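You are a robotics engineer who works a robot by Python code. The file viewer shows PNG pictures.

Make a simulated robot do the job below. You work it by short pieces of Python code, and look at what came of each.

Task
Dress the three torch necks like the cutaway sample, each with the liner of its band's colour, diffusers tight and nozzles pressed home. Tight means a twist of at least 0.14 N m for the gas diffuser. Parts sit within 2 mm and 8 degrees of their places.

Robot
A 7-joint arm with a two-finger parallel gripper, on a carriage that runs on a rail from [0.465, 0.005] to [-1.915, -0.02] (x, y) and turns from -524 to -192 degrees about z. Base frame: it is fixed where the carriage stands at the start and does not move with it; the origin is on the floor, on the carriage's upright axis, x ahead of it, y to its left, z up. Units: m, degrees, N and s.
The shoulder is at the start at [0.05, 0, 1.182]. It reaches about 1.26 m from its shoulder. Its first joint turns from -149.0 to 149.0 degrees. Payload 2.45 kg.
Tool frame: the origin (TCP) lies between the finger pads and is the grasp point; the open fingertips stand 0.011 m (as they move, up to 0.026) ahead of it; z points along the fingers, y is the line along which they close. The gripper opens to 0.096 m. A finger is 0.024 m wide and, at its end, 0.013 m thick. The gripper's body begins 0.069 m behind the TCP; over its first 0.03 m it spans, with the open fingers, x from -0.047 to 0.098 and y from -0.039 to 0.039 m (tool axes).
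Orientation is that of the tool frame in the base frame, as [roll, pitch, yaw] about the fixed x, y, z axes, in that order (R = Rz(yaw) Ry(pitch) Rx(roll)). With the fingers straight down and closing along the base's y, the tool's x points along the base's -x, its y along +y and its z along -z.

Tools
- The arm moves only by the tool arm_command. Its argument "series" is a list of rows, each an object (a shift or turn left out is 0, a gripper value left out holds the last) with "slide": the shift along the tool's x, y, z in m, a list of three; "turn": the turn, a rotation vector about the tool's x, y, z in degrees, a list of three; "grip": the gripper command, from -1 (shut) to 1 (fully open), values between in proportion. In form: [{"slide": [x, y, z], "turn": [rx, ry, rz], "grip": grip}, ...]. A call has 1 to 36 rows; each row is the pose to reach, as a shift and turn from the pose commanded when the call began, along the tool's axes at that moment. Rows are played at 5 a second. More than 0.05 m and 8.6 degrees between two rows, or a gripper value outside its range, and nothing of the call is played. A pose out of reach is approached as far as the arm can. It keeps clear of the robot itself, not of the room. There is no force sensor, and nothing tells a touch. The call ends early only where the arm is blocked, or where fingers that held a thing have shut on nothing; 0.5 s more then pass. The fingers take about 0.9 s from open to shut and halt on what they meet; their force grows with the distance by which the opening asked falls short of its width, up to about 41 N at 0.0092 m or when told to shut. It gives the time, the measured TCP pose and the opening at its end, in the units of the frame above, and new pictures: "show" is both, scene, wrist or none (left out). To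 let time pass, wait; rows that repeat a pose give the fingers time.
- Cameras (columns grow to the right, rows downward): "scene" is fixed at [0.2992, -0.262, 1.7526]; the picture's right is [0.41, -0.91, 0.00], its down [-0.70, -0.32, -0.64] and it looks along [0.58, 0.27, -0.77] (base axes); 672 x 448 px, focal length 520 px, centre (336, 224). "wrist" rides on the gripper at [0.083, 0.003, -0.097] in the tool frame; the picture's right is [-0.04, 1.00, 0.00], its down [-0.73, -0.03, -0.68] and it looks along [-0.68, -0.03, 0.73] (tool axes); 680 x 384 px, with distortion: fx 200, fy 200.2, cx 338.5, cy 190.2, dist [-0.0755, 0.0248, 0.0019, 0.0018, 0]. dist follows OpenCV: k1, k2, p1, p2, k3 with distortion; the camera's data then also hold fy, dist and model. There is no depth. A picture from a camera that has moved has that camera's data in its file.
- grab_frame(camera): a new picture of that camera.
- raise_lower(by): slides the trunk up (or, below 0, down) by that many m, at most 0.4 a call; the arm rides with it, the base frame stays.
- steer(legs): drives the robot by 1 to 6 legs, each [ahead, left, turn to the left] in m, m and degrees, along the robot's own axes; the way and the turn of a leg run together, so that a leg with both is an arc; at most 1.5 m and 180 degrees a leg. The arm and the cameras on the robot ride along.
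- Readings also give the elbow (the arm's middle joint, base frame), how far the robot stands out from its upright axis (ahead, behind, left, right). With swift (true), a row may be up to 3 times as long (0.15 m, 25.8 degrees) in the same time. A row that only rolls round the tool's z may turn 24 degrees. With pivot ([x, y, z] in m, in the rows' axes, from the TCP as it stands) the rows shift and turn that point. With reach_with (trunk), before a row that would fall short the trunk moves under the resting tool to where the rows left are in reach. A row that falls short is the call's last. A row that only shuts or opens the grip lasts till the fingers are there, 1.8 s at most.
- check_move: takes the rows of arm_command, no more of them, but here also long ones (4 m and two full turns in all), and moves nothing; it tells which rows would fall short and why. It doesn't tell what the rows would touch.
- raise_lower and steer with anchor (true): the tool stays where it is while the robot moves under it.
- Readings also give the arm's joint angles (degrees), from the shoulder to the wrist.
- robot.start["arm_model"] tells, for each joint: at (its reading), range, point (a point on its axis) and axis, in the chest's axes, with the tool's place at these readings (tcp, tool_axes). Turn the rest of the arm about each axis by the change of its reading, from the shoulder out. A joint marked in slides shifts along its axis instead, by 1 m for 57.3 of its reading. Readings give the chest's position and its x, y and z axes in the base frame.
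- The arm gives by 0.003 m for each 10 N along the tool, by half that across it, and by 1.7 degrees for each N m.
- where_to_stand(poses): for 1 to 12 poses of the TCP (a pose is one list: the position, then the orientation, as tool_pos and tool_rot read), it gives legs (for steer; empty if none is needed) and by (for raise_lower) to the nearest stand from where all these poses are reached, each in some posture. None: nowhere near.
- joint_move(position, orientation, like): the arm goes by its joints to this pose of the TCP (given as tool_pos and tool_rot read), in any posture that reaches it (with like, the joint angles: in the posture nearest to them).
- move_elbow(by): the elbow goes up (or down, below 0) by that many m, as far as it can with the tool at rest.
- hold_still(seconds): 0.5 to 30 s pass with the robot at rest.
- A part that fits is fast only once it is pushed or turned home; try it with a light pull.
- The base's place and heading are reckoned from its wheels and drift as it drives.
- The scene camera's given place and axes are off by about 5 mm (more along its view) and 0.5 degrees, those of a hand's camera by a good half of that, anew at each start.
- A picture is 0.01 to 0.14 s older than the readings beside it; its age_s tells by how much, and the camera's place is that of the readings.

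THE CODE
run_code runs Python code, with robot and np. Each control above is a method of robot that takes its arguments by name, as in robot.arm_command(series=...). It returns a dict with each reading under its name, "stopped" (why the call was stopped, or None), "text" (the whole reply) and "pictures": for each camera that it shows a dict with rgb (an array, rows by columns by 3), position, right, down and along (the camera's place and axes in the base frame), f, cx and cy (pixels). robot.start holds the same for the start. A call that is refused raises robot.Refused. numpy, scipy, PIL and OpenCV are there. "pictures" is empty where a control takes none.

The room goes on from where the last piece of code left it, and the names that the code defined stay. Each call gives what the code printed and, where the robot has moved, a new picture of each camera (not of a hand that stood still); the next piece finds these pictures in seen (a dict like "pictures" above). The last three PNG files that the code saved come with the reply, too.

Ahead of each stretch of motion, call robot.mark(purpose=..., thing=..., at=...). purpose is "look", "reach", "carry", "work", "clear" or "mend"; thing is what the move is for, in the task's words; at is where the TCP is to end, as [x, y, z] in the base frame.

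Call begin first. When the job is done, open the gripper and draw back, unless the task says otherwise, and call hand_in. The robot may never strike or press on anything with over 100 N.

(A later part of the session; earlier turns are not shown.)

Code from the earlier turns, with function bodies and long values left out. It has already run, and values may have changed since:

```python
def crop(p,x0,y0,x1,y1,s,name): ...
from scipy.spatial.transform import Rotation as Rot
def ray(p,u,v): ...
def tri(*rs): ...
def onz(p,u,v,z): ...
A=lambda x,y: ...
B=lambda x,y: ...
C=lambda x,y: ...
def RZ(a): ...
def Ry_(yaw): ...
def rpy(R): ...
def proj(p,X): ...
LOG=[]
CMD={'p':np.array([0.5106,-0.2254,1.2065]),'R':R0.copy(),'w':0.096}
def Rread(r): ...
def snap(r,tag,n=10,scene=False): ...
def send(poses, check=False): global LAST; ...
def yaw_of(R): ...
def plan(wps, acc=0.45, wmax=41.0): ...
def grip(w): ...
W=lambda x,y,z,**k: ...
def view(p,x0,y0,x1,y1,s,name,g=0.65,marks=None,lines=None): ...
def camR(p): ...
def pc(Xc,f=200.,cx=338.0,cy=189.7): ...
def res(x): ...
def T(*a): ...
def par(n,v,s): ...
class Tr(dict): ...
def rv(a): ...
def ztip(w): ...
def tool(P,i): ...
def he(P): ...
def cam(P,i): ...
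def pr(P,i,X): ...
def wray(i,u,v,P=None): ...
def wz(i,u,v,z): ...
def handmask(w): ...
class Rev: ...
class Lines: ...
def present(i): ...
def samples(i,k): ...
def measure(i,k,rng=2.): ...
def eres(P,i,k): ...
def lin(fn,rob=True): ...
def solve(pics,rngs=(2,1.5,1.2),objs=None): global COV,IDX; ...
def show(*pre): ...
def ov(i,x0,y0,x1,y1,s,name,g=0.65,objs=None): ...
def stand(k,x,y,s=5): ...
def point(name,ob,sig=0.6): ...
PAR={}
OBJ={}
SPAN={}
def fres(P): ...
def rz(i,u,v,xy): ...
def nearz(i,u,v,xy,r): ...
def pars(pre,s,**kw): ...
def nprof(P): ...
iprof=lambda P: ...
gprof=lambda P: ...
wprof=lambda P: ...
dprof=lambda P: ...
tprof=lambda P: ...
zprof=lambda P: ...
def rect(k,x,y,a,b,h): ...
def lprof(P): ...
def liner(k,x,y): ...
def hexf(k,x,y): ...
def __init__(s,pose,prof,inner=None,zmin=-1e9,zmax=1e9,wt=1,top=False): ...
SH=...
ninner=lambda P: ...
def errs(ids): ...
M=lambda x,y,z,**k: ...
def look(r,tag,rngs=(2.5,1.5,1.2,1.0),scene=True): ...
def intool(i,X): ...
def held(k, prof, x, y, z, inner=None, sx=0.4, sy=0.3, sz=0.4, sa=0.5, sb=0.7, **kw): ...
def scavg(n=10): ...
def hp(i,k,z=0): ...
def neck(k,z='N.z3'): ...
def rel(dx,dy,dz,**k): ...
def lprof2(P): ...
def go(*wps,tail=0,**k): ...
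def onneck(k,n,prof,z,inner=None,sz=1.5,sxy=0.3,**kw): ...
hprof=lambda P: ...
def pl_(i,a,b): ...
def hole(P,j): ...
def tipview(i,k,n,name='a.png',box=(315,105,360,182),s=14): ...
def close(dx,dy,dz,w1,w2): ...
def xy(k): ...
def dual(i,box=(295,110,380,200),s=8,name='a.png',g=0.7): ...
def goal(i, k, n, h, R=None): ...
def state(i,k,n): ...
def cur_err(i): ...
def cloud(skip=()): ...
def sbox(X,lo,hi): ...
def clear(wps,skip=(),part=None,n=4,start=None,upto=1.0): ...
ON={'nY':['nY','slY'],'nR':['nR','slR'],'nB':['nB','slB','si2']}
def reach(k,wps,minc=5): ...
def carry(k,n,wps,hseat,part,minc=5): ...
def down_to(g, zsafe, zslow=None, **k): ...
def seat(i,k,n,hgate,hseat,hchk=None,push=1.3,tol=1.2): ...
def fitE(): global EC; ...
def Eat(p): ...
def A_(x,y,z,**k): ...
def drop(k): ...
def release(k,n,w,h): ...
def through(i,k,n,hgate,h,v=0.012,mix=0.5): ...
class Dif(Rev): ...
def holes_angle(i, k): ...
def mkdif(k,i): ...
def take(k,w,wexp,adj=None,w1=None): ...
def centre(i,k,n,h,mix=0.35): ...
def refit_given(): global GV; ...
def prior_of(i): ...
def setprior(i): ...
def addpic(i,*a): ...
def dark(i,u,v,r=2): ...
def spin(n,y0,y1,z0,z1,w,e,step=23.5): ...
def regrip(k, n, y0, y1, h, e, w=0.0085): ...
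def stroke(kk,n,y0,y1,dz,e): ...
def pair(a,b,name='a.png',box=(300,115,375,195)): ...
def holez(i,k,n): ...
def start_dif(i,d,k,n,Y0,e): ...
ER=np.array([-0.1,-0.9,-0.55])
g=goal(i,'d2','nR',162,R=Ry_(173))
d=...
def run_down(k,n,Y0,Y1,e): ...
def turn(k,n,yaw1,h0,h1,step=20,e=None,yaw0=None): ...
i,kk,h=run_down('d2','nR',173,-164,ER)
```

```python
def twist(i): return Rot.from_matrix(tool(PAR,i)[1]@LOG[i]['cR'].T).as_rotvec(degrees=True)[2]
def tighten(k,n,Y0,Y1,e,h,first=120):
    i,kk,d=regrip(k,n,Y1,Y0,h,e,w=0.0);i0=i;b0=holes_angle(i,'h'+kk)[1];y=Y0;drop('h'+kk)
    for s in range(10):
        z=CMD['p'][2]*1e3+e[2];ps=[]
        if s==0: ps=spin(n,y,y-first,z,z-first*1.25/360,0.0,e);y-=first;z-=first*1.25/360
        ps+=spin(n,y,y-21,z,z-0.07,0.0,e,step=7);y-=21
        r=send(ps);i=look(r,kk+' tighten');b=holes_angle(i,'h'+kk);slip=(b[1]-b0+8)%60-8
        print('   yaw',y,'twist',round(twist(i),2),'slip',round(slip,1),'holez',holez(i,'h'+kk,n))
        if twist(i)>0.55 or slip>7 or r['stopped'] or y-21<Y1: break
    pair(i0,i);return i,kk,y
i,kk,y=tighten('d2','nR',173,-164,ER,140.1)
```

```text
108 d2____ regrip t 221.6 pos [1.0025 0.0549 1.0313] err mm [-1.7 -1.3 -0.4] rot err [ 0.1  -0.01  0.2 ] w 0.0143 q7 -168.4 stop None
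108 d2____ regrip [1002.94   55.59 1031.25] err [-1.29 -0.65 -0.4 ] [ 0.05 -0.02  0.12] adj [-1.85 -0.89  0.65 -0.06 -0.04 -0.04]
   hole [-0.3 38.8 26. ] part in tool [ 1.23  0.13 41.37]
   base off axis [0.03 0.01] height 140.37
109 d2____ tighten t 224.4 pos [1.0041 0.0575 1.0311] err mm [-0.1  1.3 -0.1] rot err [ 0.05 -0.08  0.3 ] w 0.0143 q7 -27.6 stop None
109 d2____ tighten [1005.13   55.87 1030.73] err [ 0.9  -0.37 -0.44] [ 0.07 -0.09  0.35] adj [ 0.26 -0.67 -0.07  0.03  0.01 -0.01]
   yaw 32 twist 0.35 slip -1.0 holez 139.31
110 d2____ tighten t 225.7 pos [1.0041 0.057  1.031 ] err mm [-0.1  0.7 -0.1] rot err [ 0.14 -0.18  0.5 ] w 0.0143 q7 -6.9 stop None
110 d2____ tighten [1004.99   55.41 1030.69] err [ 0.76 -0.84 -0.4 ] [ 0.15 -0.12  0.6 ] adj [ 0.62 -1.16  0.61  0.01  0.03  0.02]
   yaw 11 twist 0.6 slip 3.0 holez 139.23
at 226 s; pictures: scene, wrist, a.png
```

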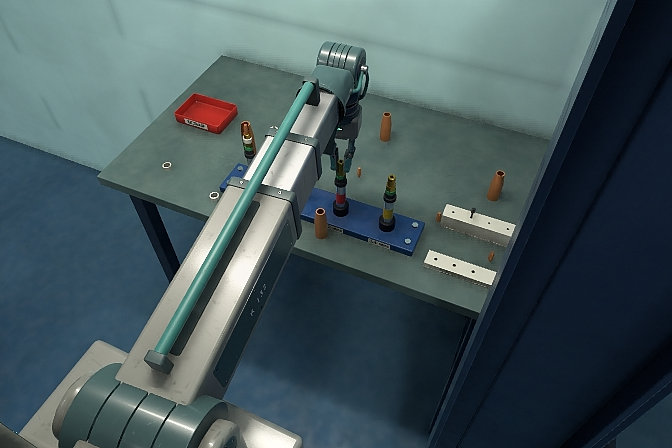

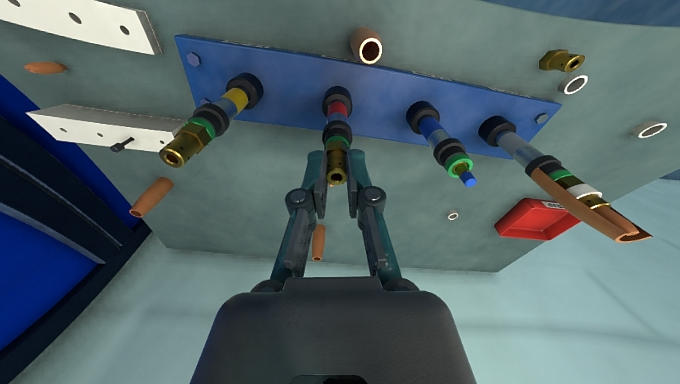

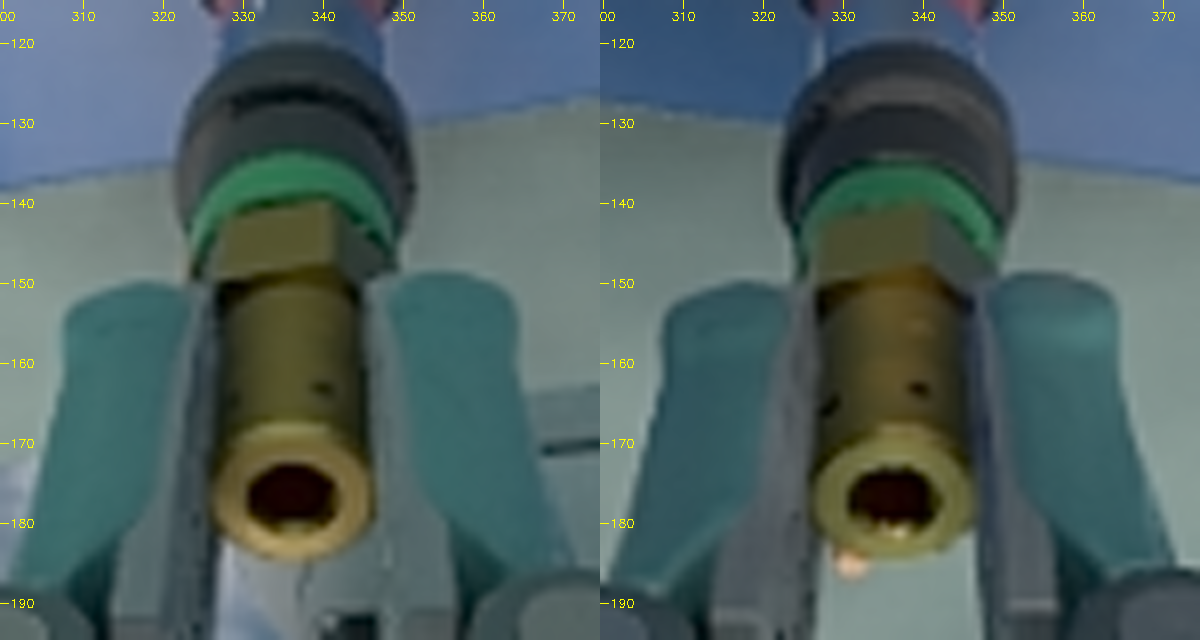

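```python
z=CMD['p'][2]*1e3+ER[2];b0=holes_angle(108,'h'+kk)[1]
r=send(spin('nR',y,y-11,z,z,0.0,ER,step=4));y-=11;i=look(r,'d2 tight');print(twist(i),holes_angle(i,'h'+kk)[1]-b0);pair(i-1,i)
```

```text
111 d2 tight t 227.0 pos [1.004  0.0554 1.0293] err mm [-0.2 -0.9 -1.8] rot err [ 0.2 -0.1  0.2] w 0.0152 q7 4.4 stop None
111 d2 tight [1004.07   55.23 1030.68] err [-0.15 -1.03 -0.41] [ 0.16 -0.2   0.37] adj [ 0.26 -0.54  0.42  0.02 -0.07  0.02]
0.3702294114903961 9.005728340931682
at 227 s; pictures: scene, wrist, a.png
```

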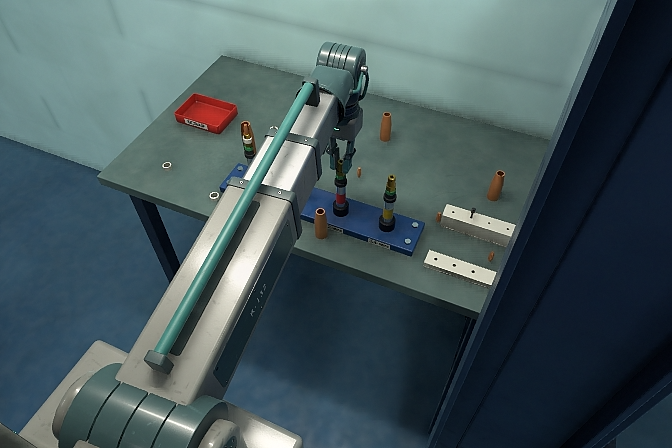

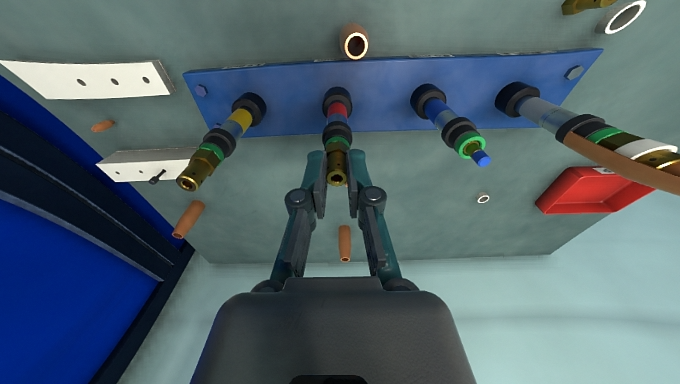

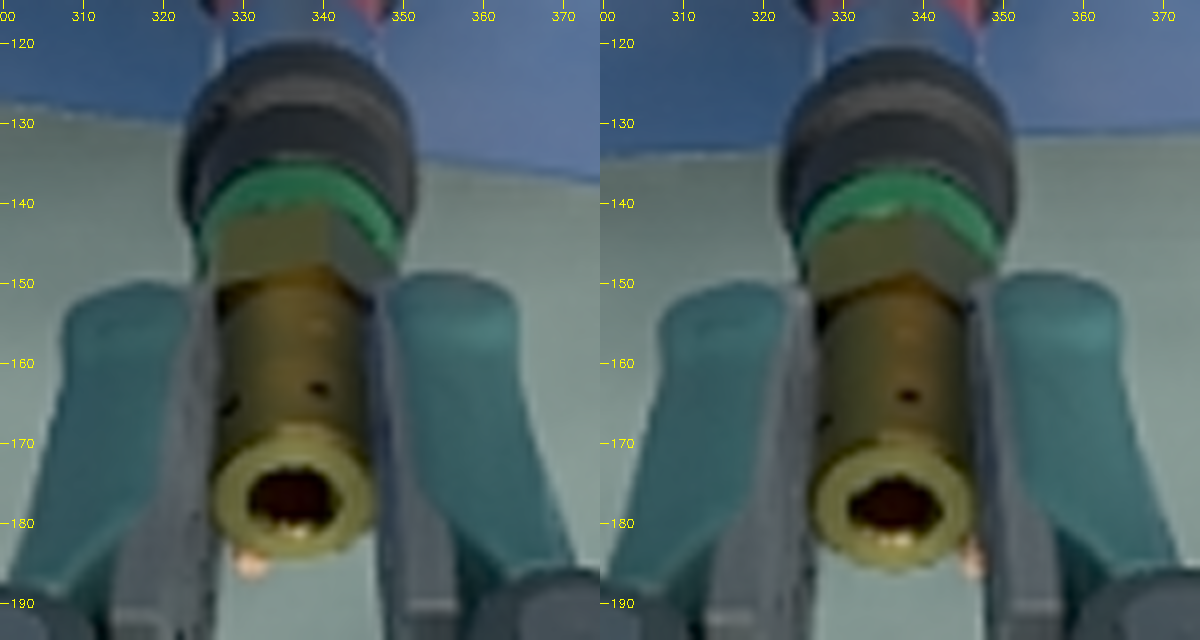

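```python
def rel_dif(k,kk,n,w):
    robot.mark(purpose='clear',thing='gas diffuser',at=[float(x) for x in CMD['p']+[0,0,0.035]])
    SPAN['h'+kk]=(SPAN['h'+kk][0],len(LOG)-1);onneck('s'+k,n,dprof,139.4,inner=SH['d'][1]);OBJ['s'+k].zmin=13
    r=grip(w);i=look(r,'rel '+k);print(mkdif('s'+k,i));solve([i],(1,1));show('s'+k);ON[n].append('s'+k);return i
i=rel_dif('d2',kk,'nR',0.031);dual(i,name='b.png')
EB=np.array([-0.1,-0.8,-0.5])
p=xy('d1');zg=PAR['zt']+42.3
i,X=reach('d1',[rel(0,0,40,r=0.012),A_(945,125,1066,yaw=22,r=0.05),A_(p[0],p[1],1015,yaw=68,r=0.05),A_(p[0],p[1],zg+45,yaw=72,r=0.008),A_(p[0],p[1],zg,v=0.07)])
assert np.hypot(X[0],X[1])<3 and 40<X[2]<44
i=take('d1',0.004,15)
g=goal(i,'d1','nB',162,R=Ry_(179))
i,d=carry('d1','nB',[rel(0,0,125,yaw=78,r=0.03),A_(930,235,1066,yaw=120,r=0.04)]+[A_(g[0],g[1],g[2]+24,yaw=171,r=0.018),A_(*g,yaw=179,v=0.04)],140,(10.8,42,7.5))
try: i,d=start_dif(i,d,'d1','nB',179,EB)
finally: dual(len(LOG)-1)
```

```text
112 rel d2 t 227.7 pos [1.0039 0.0553 1.0293] err mm [-0.3 -1.  -1.8] rot err [ 0.1 -0.3 -0.1] w 0.0312 q7 4.9 stop None
112 rel d2 [1003.9    55.06 1030.68] err [-0.32 -1.2  -0.42] [ 0.15 -0.2  -0.23] adj [-0.41 -0.22  1.16  0.08  0.01 -0.11]
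(np.float32(-0.44247553), np.float64(48.91924953935461), np.float64(27.0))
sd2.x=-0.19(0.24)  sd2.y=0.08(0.07)  sd2.z=139.63(0.36)  sd2.ang=49.45(2.98)
rows 16 clearance [(('finger', 'sd2'), (7.4, [1004.0, 56.0, 1034.0])), (('finger', 'pl'), (10.1, [916.0, 303.0, 895.0])), (('finger', 'slR'), (10.4, [1004.0, 56.0, 1034.0])), (('finger', 'nR'), (13.0, [1004.0, 56.0, 1034.0]))]
113 at d1 t 231.7 pos [0.9158 0.3022 0.8938] err mm [-0.6 -1.3  1.7] rot err [-0.19  0.06 -0.1 ] w 0.0312 q7 -42.6 stop None
113 at d1 [915.97 302.63 892.83] err [-0.38 -0.89  0.77] [-0.25  0.07 -0.13] adj [-1.33  0.21 -0.38 -0.03  0.02 -0.07]
   part in tool [-0.29 -0.55 43.34]
114 grip d1 t 232.7 pos [0.9159 0.3023 0.8936] err mm [-0.5 -1.2  1.5] rot err [-0.19  0.06 -0.1 ] w 0.0152 q7 -42.6 stop None
(np.float32(-0.38056657), np.float64(37.73519717292032), np.float64(27.0))
114 grip d1 [916.04 302.72 892.57] err [-0.31 -0.79  0.51] [-0.24  0.08 -0.14] adj [-1.31  0.25 -0.44 -0.02  0.02 -0.08]
hd1.x=-0.08(0.23)  hd1.y=-0.04(0.23)  hd1.z=43.07(0.16)  hd1.a=-0.03(0.39)  hd1.b=0.17(0.41)  hd1.ang=34.88(4.17)
before [-0.1715 -0.5237 43.0927] width 0.0152
rows 18 clearance [(('finger', 'pl'), (17.8, [916.0, 303.0, 895.0])), (('wrist', 'nS'), (23.2, [916.0, 303.0, 895.0])), (('body', 'nS'), (28.9, [916.0, 303.0, 909.0]))]
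115 d1 gate t 237.0 pos [1.0024 0.1637 1.0552] err mm [-0.5 -2.6  0.2] rot err [-0.1  0.  -0. ] w 0.0152 q7 -164.5 stop None
115 d1 gate [1002.67  163.85 1054.83] err [-0.2  -2.4  -0.19] [-0.08 -0.04 -0.07] adj [-1.63 -0.94  0.01  0.   -0.04 -0.13]
hd1.x=-0.03(0.16)  hd1.y=0.02(0.15)  hd1.z=43.05(0.16)  hd1.a=-0.04(0.28)  hd1.b=0.28(0.30)  hd1.ang=35.36(2.65)
   base off axis [-0.32 -1.53] height 162.29
116 d1 in t 238.3 pos [1.0018 0.1651 1.0466] err mm [-1.2 -2.   0.6] rot err [-0.1  0.  -0.1] w 0.0152 q7 -164.3 stop None
116 d1 in [1001.6   165.27 1046.24] err [-1.39 -1.8   0.25] [-0.07 -0.   -0.1 ] adj [-1.62 -0.47 -0.42 -0.03 -0.06 -0.05]
   base off axis [-1.39 -0.12] height 153.7
117 d1 on t 239.9 pos [1.0007 0.1651 1.0427] err mm [-2.4 -1.   4.7] rot err [ 0.09 -0.27  0.2 ] w 0.0152 q7 -139.6 stop None
117 d1 on [1001.72  165.31 1042.21] err [-1.39 -0.83  4.17] [ 0.12 -0.36  0.2 ] adj [-1.29 -0.48 -0.16  0.01 -0.05 -0.01]
   base off axis [-0.92  0.06] height 149.69
at 240 s; pictures: scene, wrist, b.png, a.png
```

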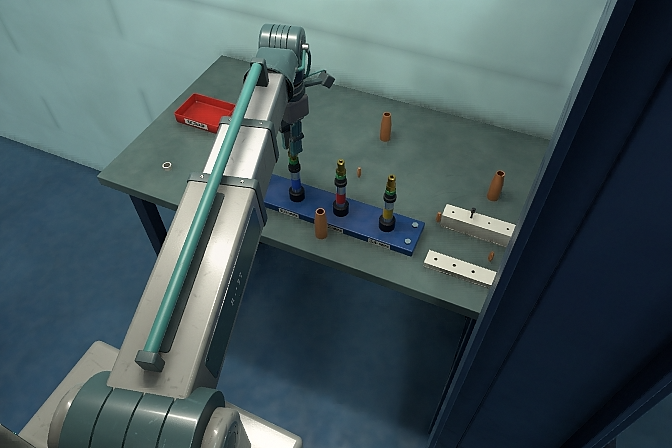

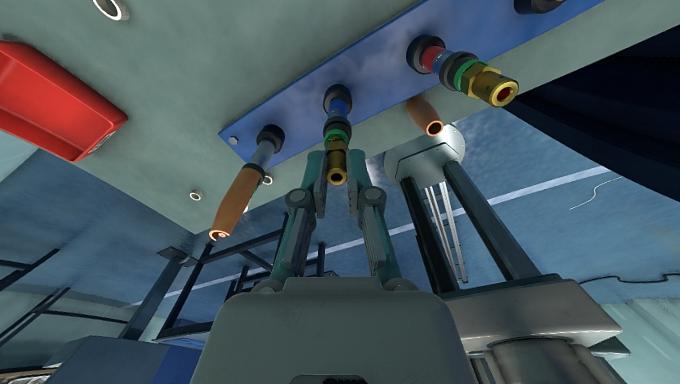

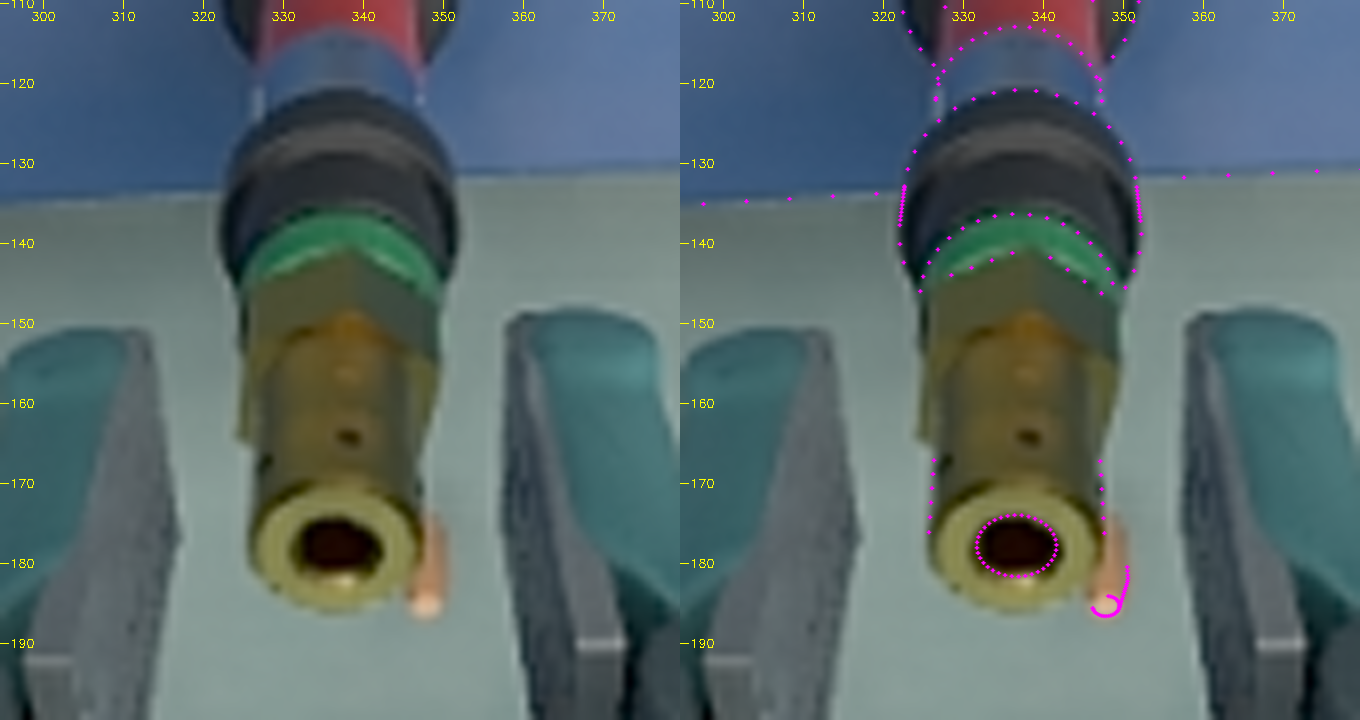

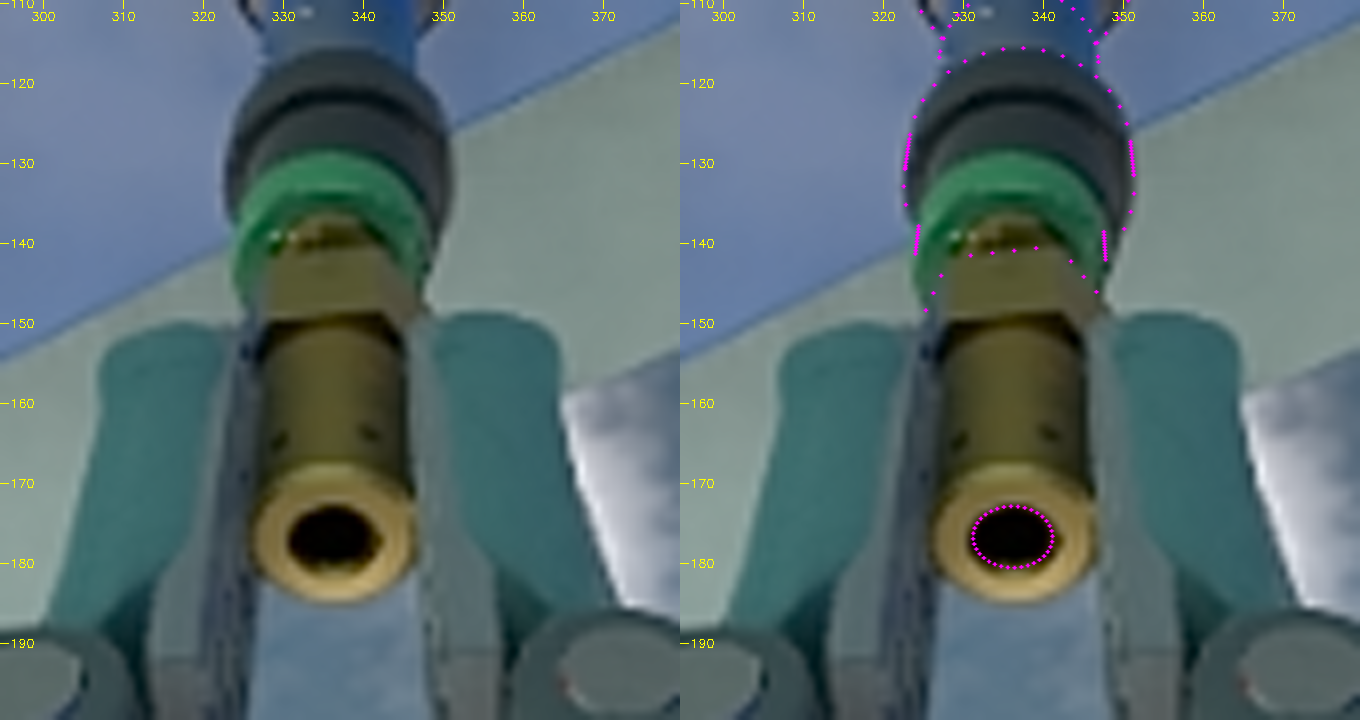

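```python
r=turn('d1','nB',136,148.5,145,step=5,e=np.array([-1.15,-0.85,-0.5]),yaw0=154);i=look(r,'d1 on2');d=state(i,'d1','nB');dual(i)
```

```text
118 d1 on2 t 241.2 pos [1.0038 0.1657 1.0369] err mm [-0.3 -0.5 -1.1] rot err [ 0.21 -0.07  0.3 ] w 0.0149 q7 -121.8 stop None
118 d1 on2 [1003.13  165.1  1037.04] err [-0.95 -1.11 -0.98] [ 0.15 -0.08  0.27] adj [-1.94 -0.74  0.76 -0.04  0.   -0.06]
   base off axis [ 0.28 -0.19] height 144.53
at 241 s; pictures: scene, wrist, a.png
```

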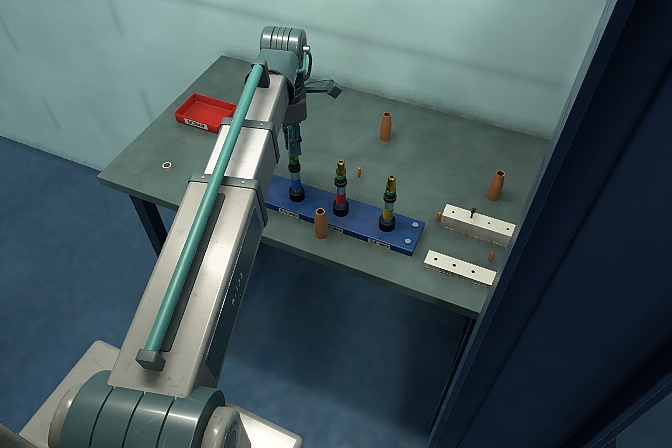

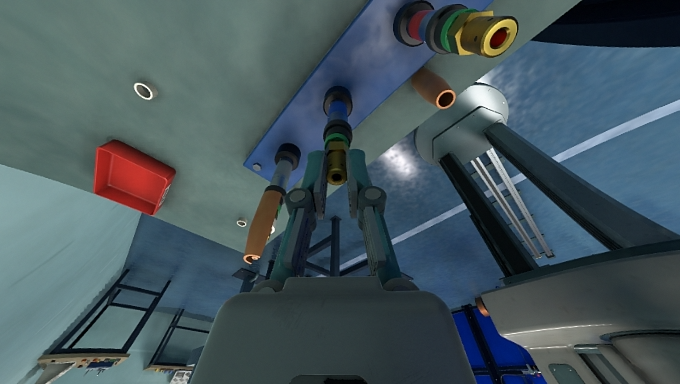

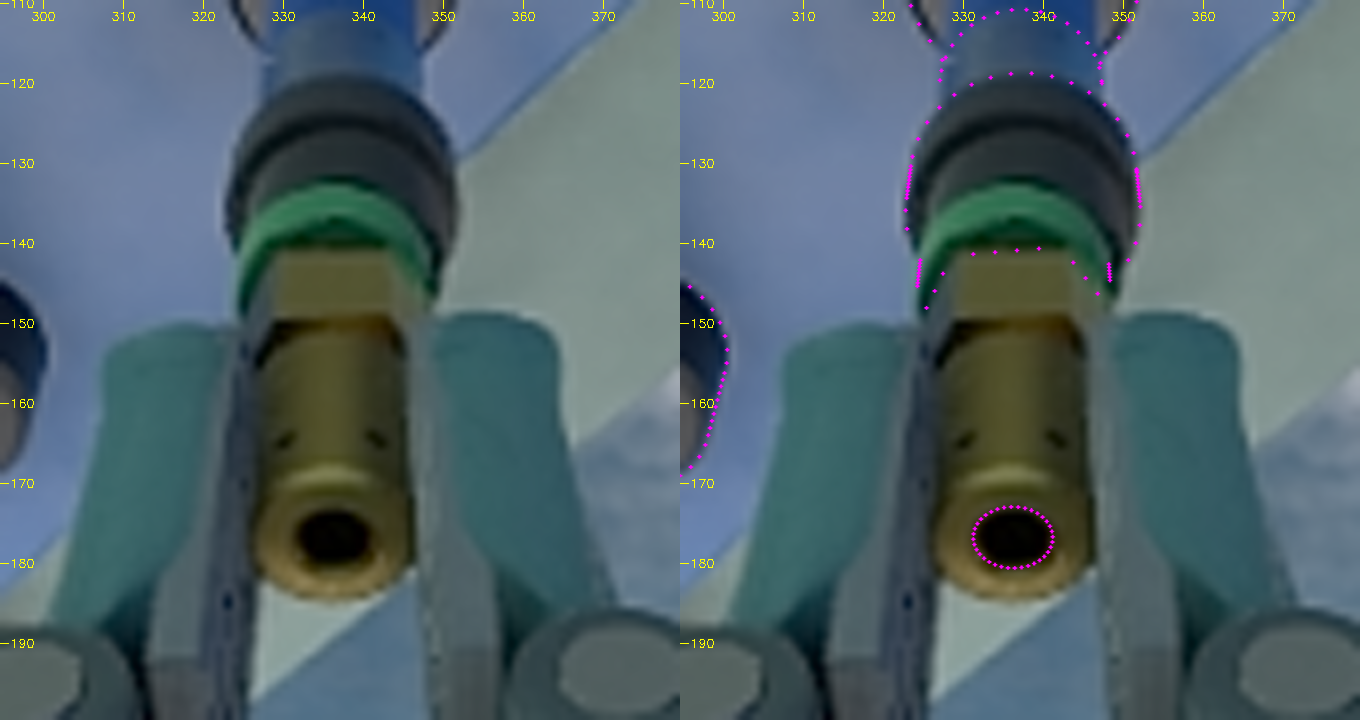

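```python
EB=np.array([-0.7,-0.95,-0.5]);k='d1';n='nB';Y0,Y1=183,-154
r=turn(k,n,Y1,142,140.9,step=23,e=EB,yaw0=136);i=look(r,k+' turn');d=state(i,k,n);h=d[2];print('   holez',holez(i,'h'+k,n),holes_angle(i,'h'+k),holes_angle(i-1,'h'+k))
assert h<143.7
h=143.1
for s in range(3):
    i,kk,d=regrip(k,n,Y1,Y0,h+0.3,EB,w=0.006);b0=holes_angle(i,'h'+kk)[1];z0=tool(PAR,i)[0][2]
    i,d,b=stroke(kk,n,Y0,Y1,1.2,EB);slip=(b[1]-b0+8)%60-8;dz=z0-tool(PAR,i)[0][2];h-=1.17
    print('   slip',slip,'sank',dz,'holez',holez(i,'h'+kk,n))
    assert not(slip>6 or dz<0.75 or LAST['stopped'])
i,kk,y=tighten('d1','nB',Y0,Y1,EB,140.1,first=128)
```

```text
119 d1 turn t 244.8 pos [1.0024 0.1656 1.0359] err mm [-1.2 -0.6  2. ] rot err [ 0.04 -0.31  0.2 ] w 0.0146 q7 168.3 stop None
119 d1 turn [1003.17  165.51 1035.98] err [-0.38 -0.7   2.07] [ 0.13 -0.27  0.26] adj [-0.82 -1.47  0.3   0.04  0.    0.01]
   base off axis [0.55 0.35] height 143.48
   holez 143.41 (np.float32(-0.23240775), np.float64(24.77473366264462), np.float64(27.5)) (np.float32(-0.35308877), np.float64(26.77473366264465), np.float64(27.0))
120 d1_ regrip t 249.6 pos [1.0027 0.1654 1.0335] err mm [-1.  -0.9 -1.4] rot err [-0.11  0.19  0.2 ] w 0.015 q7 -168.6 stop None
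120 d1_ regrip [1003.6   165.41 1034.26] err [-0.05 -0.84 -0.68] [0.01 0.05 0.15] adj [-1.17 -1.04  0.07 -0.   -0.06 -0.05]
   hole [-0.3 47.9 27. ] part in tool [-0.6   0.1  41.73]
   base off axis [ 0.03 -0.02] height 142.99
121 d1_ turn t 253.4 pos [1.0046 0.1657 1.0333] err mm [ 1.  -0.6 -0.4] rot err [ 0.22 -0.23 -0.1 ] w 0.015 q7 168.6 stop None
121 d1_ turn [1003.4   165.53 1033.18] err [-0.25 -0.72 -0.56] [ 0.15 -0.18 -0.09] adj [-1.91 -1.48  0.45 -0.01  0.03 -0.01]
   base off axis [ 0.07 -0.  ] height 141.76
   hole [-0.4 47.8 27. ]
   slip -0.13591738852892377 sank 1.0842797523025638 holez 142.31
122 d1__ regrip t 258.2 pos [1.002  0.1663 1.0337] err mm [-1.6  0.  -0.1] rot err [0.1  0.01 0.2 ] w 0.0144 q7 -168.6 stop None
122 d1__ regrip [1002.92  165.41 1033.83] err [-0.73 -0.85  0.06] [0.08 0.   0.16] adj [-1.43 -1.74  0.15 -0.05 -0.01 -0.04]
   hole [-0.3 13.  26.5] part in tool [ 0.06  0.16 42.36]
   base off axis [ 0.04 -0.01] height 141.93
123 d1__ turn t 262.0 pos [1.0033 0.1661 1.0323] err mm [-0.3 -0.2 -0.3] rot err [ 0.22 -0.   -0.1 ] w 0.0144 q7 168.7 stop None
123 d1__ turn [1002.95  165.4  1032.74] err [-0.69 -0.86  0.17] [ 0.09  0.05 -0.1 ] adj [-2.23 -1.9  -0.18 -0.04 -0.01 -0.06]
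   base off axis [0.06 0.06] height 140.72
   hole [-0.3  6.9 27. ]
   slip -0.13209574629374288 sank 1.086046099258283 holez 141.12
124 d1___ regrip t 266.9 pos [1.0031 0.166  1.0319] err mm [-0.6 -0.3 -0.7] rot err [ 0.21 -0.09  0.1 ] w 0.0155 q7 -168.7 stop None
124 d1___ regrip [1002.72  165.35 1032.23] err [-0.94 -0.92 -0.36] [ 0.14 -0.06  0.19] adj [-2.35 -0.35  0.21 -0.06  0.02 -0.02]
   hole [-0.2 32.9 27. ] part in tool [ 0.22  0.21 42.  ]
   base off axis [ 0.02 -0.06] height 140.7
125 d1___ turn t 270.7 pos [1.0025 0.165  1.0307] err mm [-1.2 -1.3 -0.7] rot err [-0.  -0.  -0.1] w 0.0155 q7 168.7 stop None
125 d1___ turn [1002.75  165.32 1031.1 ] err [-0.92 -0.94 -0.29] [-0.08 -0.01 -0.02] adj [-1.49 -1.11 -0.12 -0.04 -0.    0.05]
   base off axis [ 0.1 -0.1] height 139.37
   hole [-0.2 32.9 27. ]
   slip -1.1239140162813328 sank 1.131017003992838 holez 139.82
126 d1____ regrip t 275.9 pos [1.0022 0.1651 1.0307] err mm [-1.5 -1.2 -0.9] rot err [-0.1  -0.01  0.2 ] w 0.0144 q7 -168.6 stop None
126 d1____ regrip [1002.36  165.39 1030.97] err [-1.31 -0.87 -0.66] [-0.09 -0.02  0.2 ] adj [-1.56 -1.    0.51 -0.01 -0.   -0.03]
   hole [-0.3 53.8 26.5] part in tool [ 0.62  0.04 42.01]
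   base off axis [0.03 0.01] height 139.42
127 d1____ tighten t 278.6 pos [1.0043 0.1655 1.0296] err mm [ 0.6 -0.8 -1.5] rot err [ 0.25 -0.19  0.7 ] w 0.0144 q7 -20.0 stop None
127 d1____ tighten [1003.4   165.49 1030.49] err [-0.26 -0.77 -0.63] [ 0.17 -0.15  0.58] adj [-0.59  0.51  0.72 -0.03  0.06 -0.08]
   yaw 34 twist 0.58 slip 2.0 holez 139.53
at 279 s; pictures: scene, wrist, a.png
```

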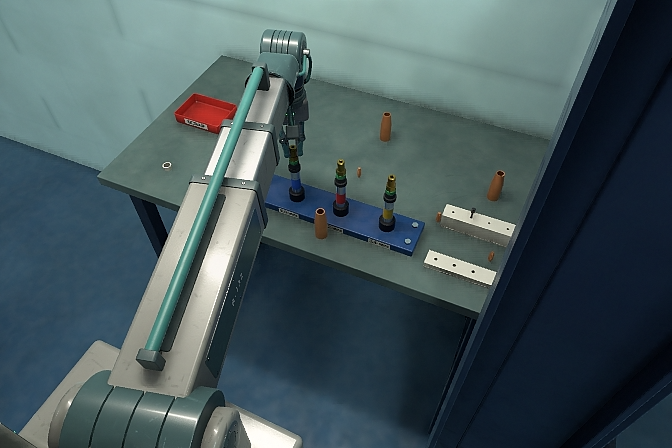

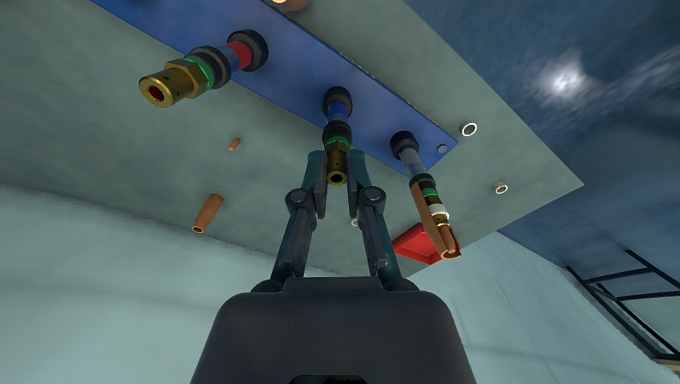

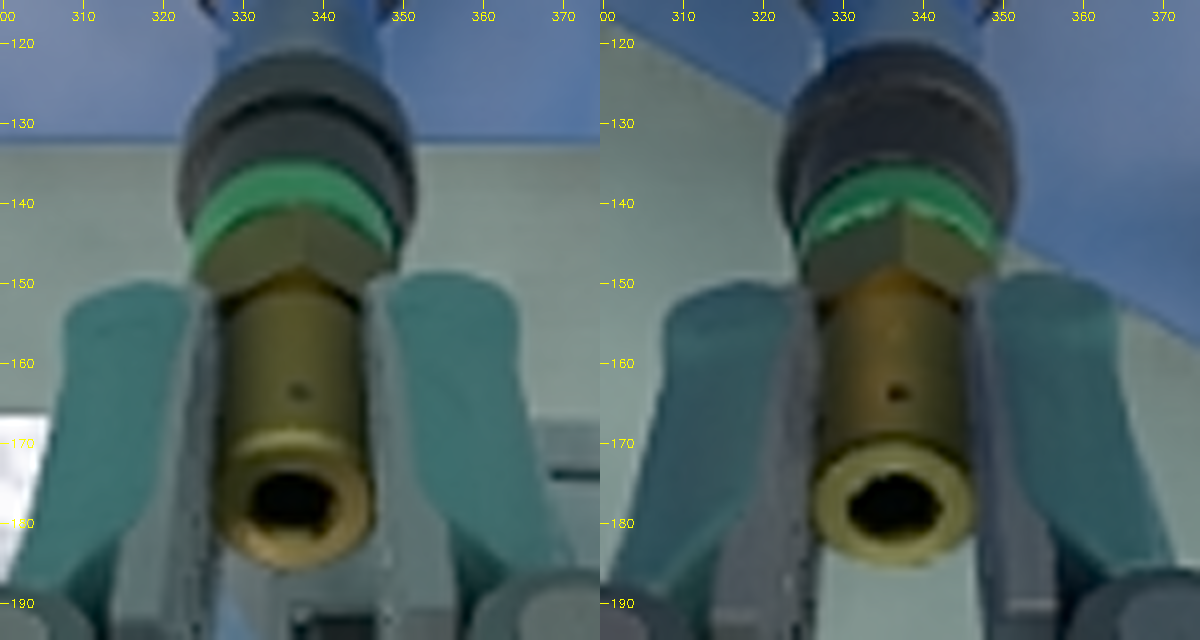

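```python
z=CMD['p'][2]*1e3+EB[2];b0=holes_angle(126,'h'+kk)[1]
r=send(spin('nB',y,y-13,z,z,0.0,EB,step=7));y-=13;i=look(r,'d1 tight');print(twist(i),(holes_angle(i,'h'+kk)[1]-b0)%60)
i=rel_dif('d1',kk,'nB',0.036);print(twist(i));dual(i,name='b.png')
fitE()
p=xy('w2');zg=PAR['zt']+29.3
i,X=reach('w2',[rel(0,0,40,r=0.012),A_(940,215,1066,yaw=12,r=0.04),A_(p[0],p[1],1000,yaw=0,r=0.06),A_(p[0],p[1],zg+24,r=0.008),A_(p[0],p[1],zg,v=0.06)])
dual(i);show('Wt.')
```

```text
128 d1 tight t 279.7 pos [1.0042 0.1654 1.0296] err mm [ 0.5 -0.9 -1.5] rot err [0.  0.  0.8] w 0.0144 q7 -7.1 stop None
128 d1 tight [1003.25  165.3  1030.39] err [-0.41 -0.96 -0.73] [0.11 0.04 0.71] adj [-0.17 -0.08  0.25  0.04  0.04 -0.03]
0.7068908703326329 3.0051907829312086
129 rel d1 t 280.4 pos [1.0041 0.1654 1.0296] err mm [ 0.4 -0.9 -1.5] rot err [0.06 0.13 0.2 ] w 0.0356 q7 -6.6 stop None
129 rel d1 [1003.19  165.3  1030.38] err [-0.48 -0.96 -0.74] [0.1  0.05 0.11] adj [-0.52  0.11  0.58  0.06  0.01 -0.08]
(np.float32(-0.64690477), np.float64(19.058847036192617), np.float64(27.0))
sd1.x=-0.06(0.24)  sd1.y=0.03(0.11)  sd1.z=139.43(0.37)  sd1.ang=15.47(3.13)
0.11273003353532919
[[-0.1897 -1.053  -0.4466]
 [ 0.3037  0.4741 -0.3278]
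 [ 0.3749  0.049   0.1034]
 [ 0.1831 -0.4563 -0.3369]] [0.7121 0.5874 0.6523]
rows 12 clearance [(('finger', 'sd1'), (9.6, [1003.0, 166.0, 1034.0])), (('finger', 'pl'), (11.0, [935.0, 351.0, 878.0])), (('finger', 'slB'), (13.2, [1003.0, 166.0, 1034.0])), (('finger', 'nB'), (15.2, [1003.0, 166.0, 1034.0]))]
130 at w2 t 283.4 pos [0.9339 0.3506 0.8781] err mm [-1.  -0.9 -0.5] rot err [-0.2 -0.2  0.3] w 0.0356 q7 31.9 stop None
130 at w2 [933.11 349.91 878.39] err [-1.82 -1.54 -0.18] [-0.15 -0.1   0.2 ] adj [-0.22 -0.66  0.3  -0.    0.06 -0.06]
   part in tool [-1.92  0.81 29.06]
Wt.r=10.57(0.01)  Wt.ri=7.95(0.01)  Wt.h=10.32(0.02)
at 283 s; pictures: scene, wrist, b.png, a.png
```

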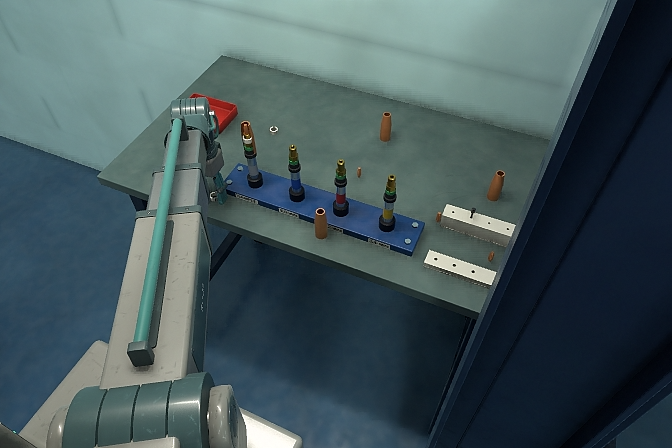

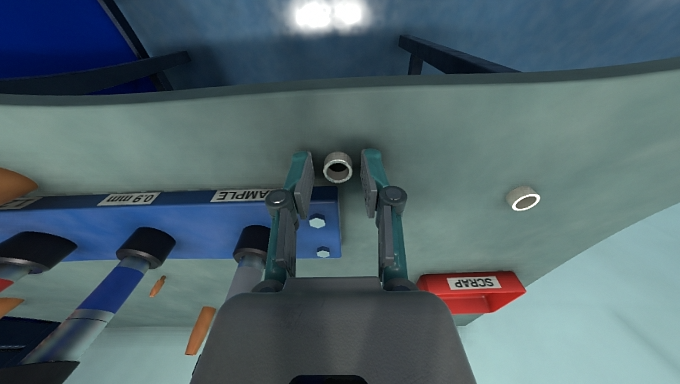

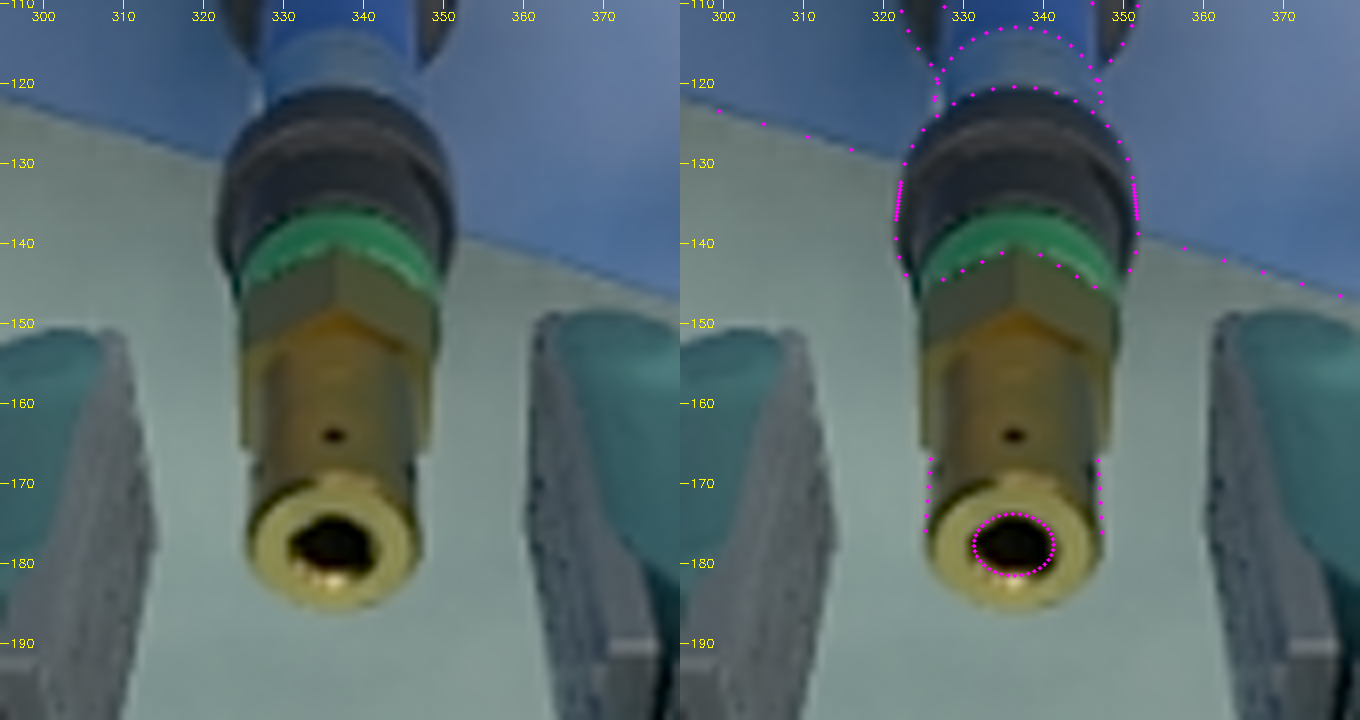

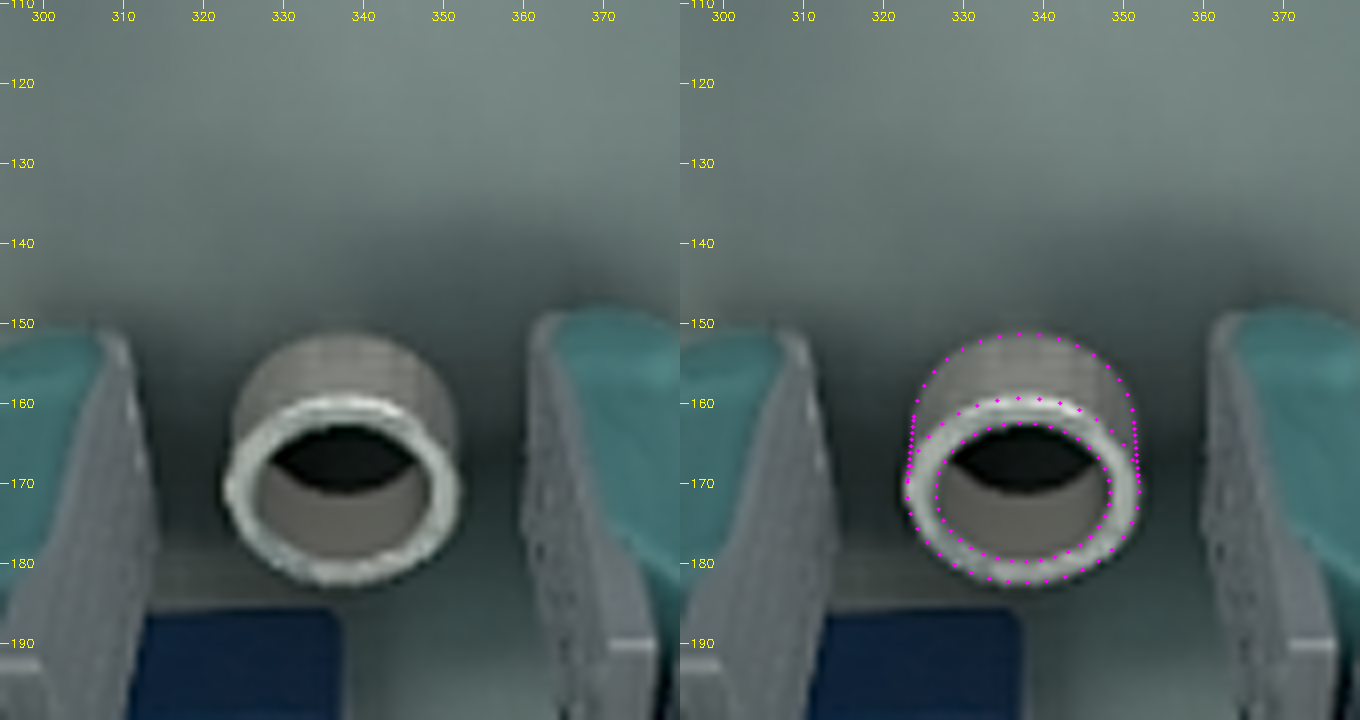

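```python
i=take('w2',0.0155,21)
g=goal(i,'w2','nB',175)
i,d=carry('w2','nB',[rel(0,0,140,r=0.05),A_(940,235,1078,r=0.04),A_(g[0],g[1],g[2]+25,r=0.016),A_(*g,v=0.035)],151.5,(10.6,29.5,10.5))
try:
    if np.hypot(*d[:2])>1.5: i,d=centre(i,'w2','nB',174,mix=0.5)
    i=seat(i,'w2','nB',172.4,151.6,168)
finally: dual(len(LOG)-1)
```

```text
131 grip w2 t 284.2 pos [0.9339 0.3506 0.8778] err mm [-1.  -0.9 -0.8] rot err [-0.2  0.  -0.2] w 0.0211 q7 32.5 stop None
131 grip w2 [933.06 349.7  878.15] err [-1.86 -1.75 -0.42] [-0.14  0.03 -0.29] adj [-0.2  -0.39  0.09  0.05  0.08 -0.06]
hw2.x=-2.21(0.11)  hw2.y=0.01(0.09)  hw2.z=28.83(0.13)  hw2.a=0.10(0.41)  hw2.b=0.02(0.39)
before [-2.0197  0.973  28.8378] width 0.0211
rows 12 clearance [(('finger', 'pl'), (10.9, [935.0, 351.0, 896.0])), (('part', 'pl'), (12.2, [935.0, 351.0, 896.0])), (('body', 'nS'), (18.9, [935.0, 351.0, 911.0])), (('knuckle', 'pl'), (24.8, [935.0, 351.0, 882.0]))]
132 w2 gate t 287.2 pos [0.9987 0.1648 1.0537] err mm [-2.  -1.7  0.1] rot err [-0.2  0.  -0.2] w 0.0211 q7 14.9 stop None
132 w2 gate [ 999.64  165.06 1052.98] err [-1.1  -1.44 -0.63] [-0.17 -0.07 -0.27] adj [ 0.52 -0.12 -0.18  0.02 -0.02 -0.11]
hw2.x=-2.28(0.10)  hw2.y=0.05(0.08)  hw2.z=28.83(0.13)  hw2.a=0.11(0.38)  hw2.b=-0.09(0.33)
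   base off axis [-1.03 -0.31] height 174.82
133 w2 in t 288.4 pos [1.0008 0.1649 1.0451] err mm [-0.4 -1.7 -1.5] rot err [-0.2  0.  -0.2] w 0.0211 q7 14.9 stop None
133 w2 in [1000.94  164.75 1045.83] err [-0.26 -1.88 -0.75] [-0.14 -0.07 -0.28] adj [ 0.11 -0.59  0.35  0.07 -0.01 -0.08]
   base off axis [ 0.28 -0.57] height 167.71
134 w2 seat t 289.5 pos [1.0003 0.1654 1.0297] err mm [-0.3 -1.   0.9] rot err [-0.   0.  -0.2] w 0.0202 q7 14.8 stop None
134 w2 seat [1000.55  164.7  1029.09] err [-0.09 -1.68  0.27] [-0.   -0.09 -0.25] adj [ 0.15 -0.53  0.29  0.02 -0.06 -0.04]
   base off axis [-0.09 -0.56] height 150.97
hw2.x=-2.28(0.10)  hw2.y=0.07(0.07)  hw2.z=28.81(0.13)  hw2.a=0.14(0.34)  hw2.b=-0.15(0.28)
at 290 s; pictures: scene, wrist, a.png
```

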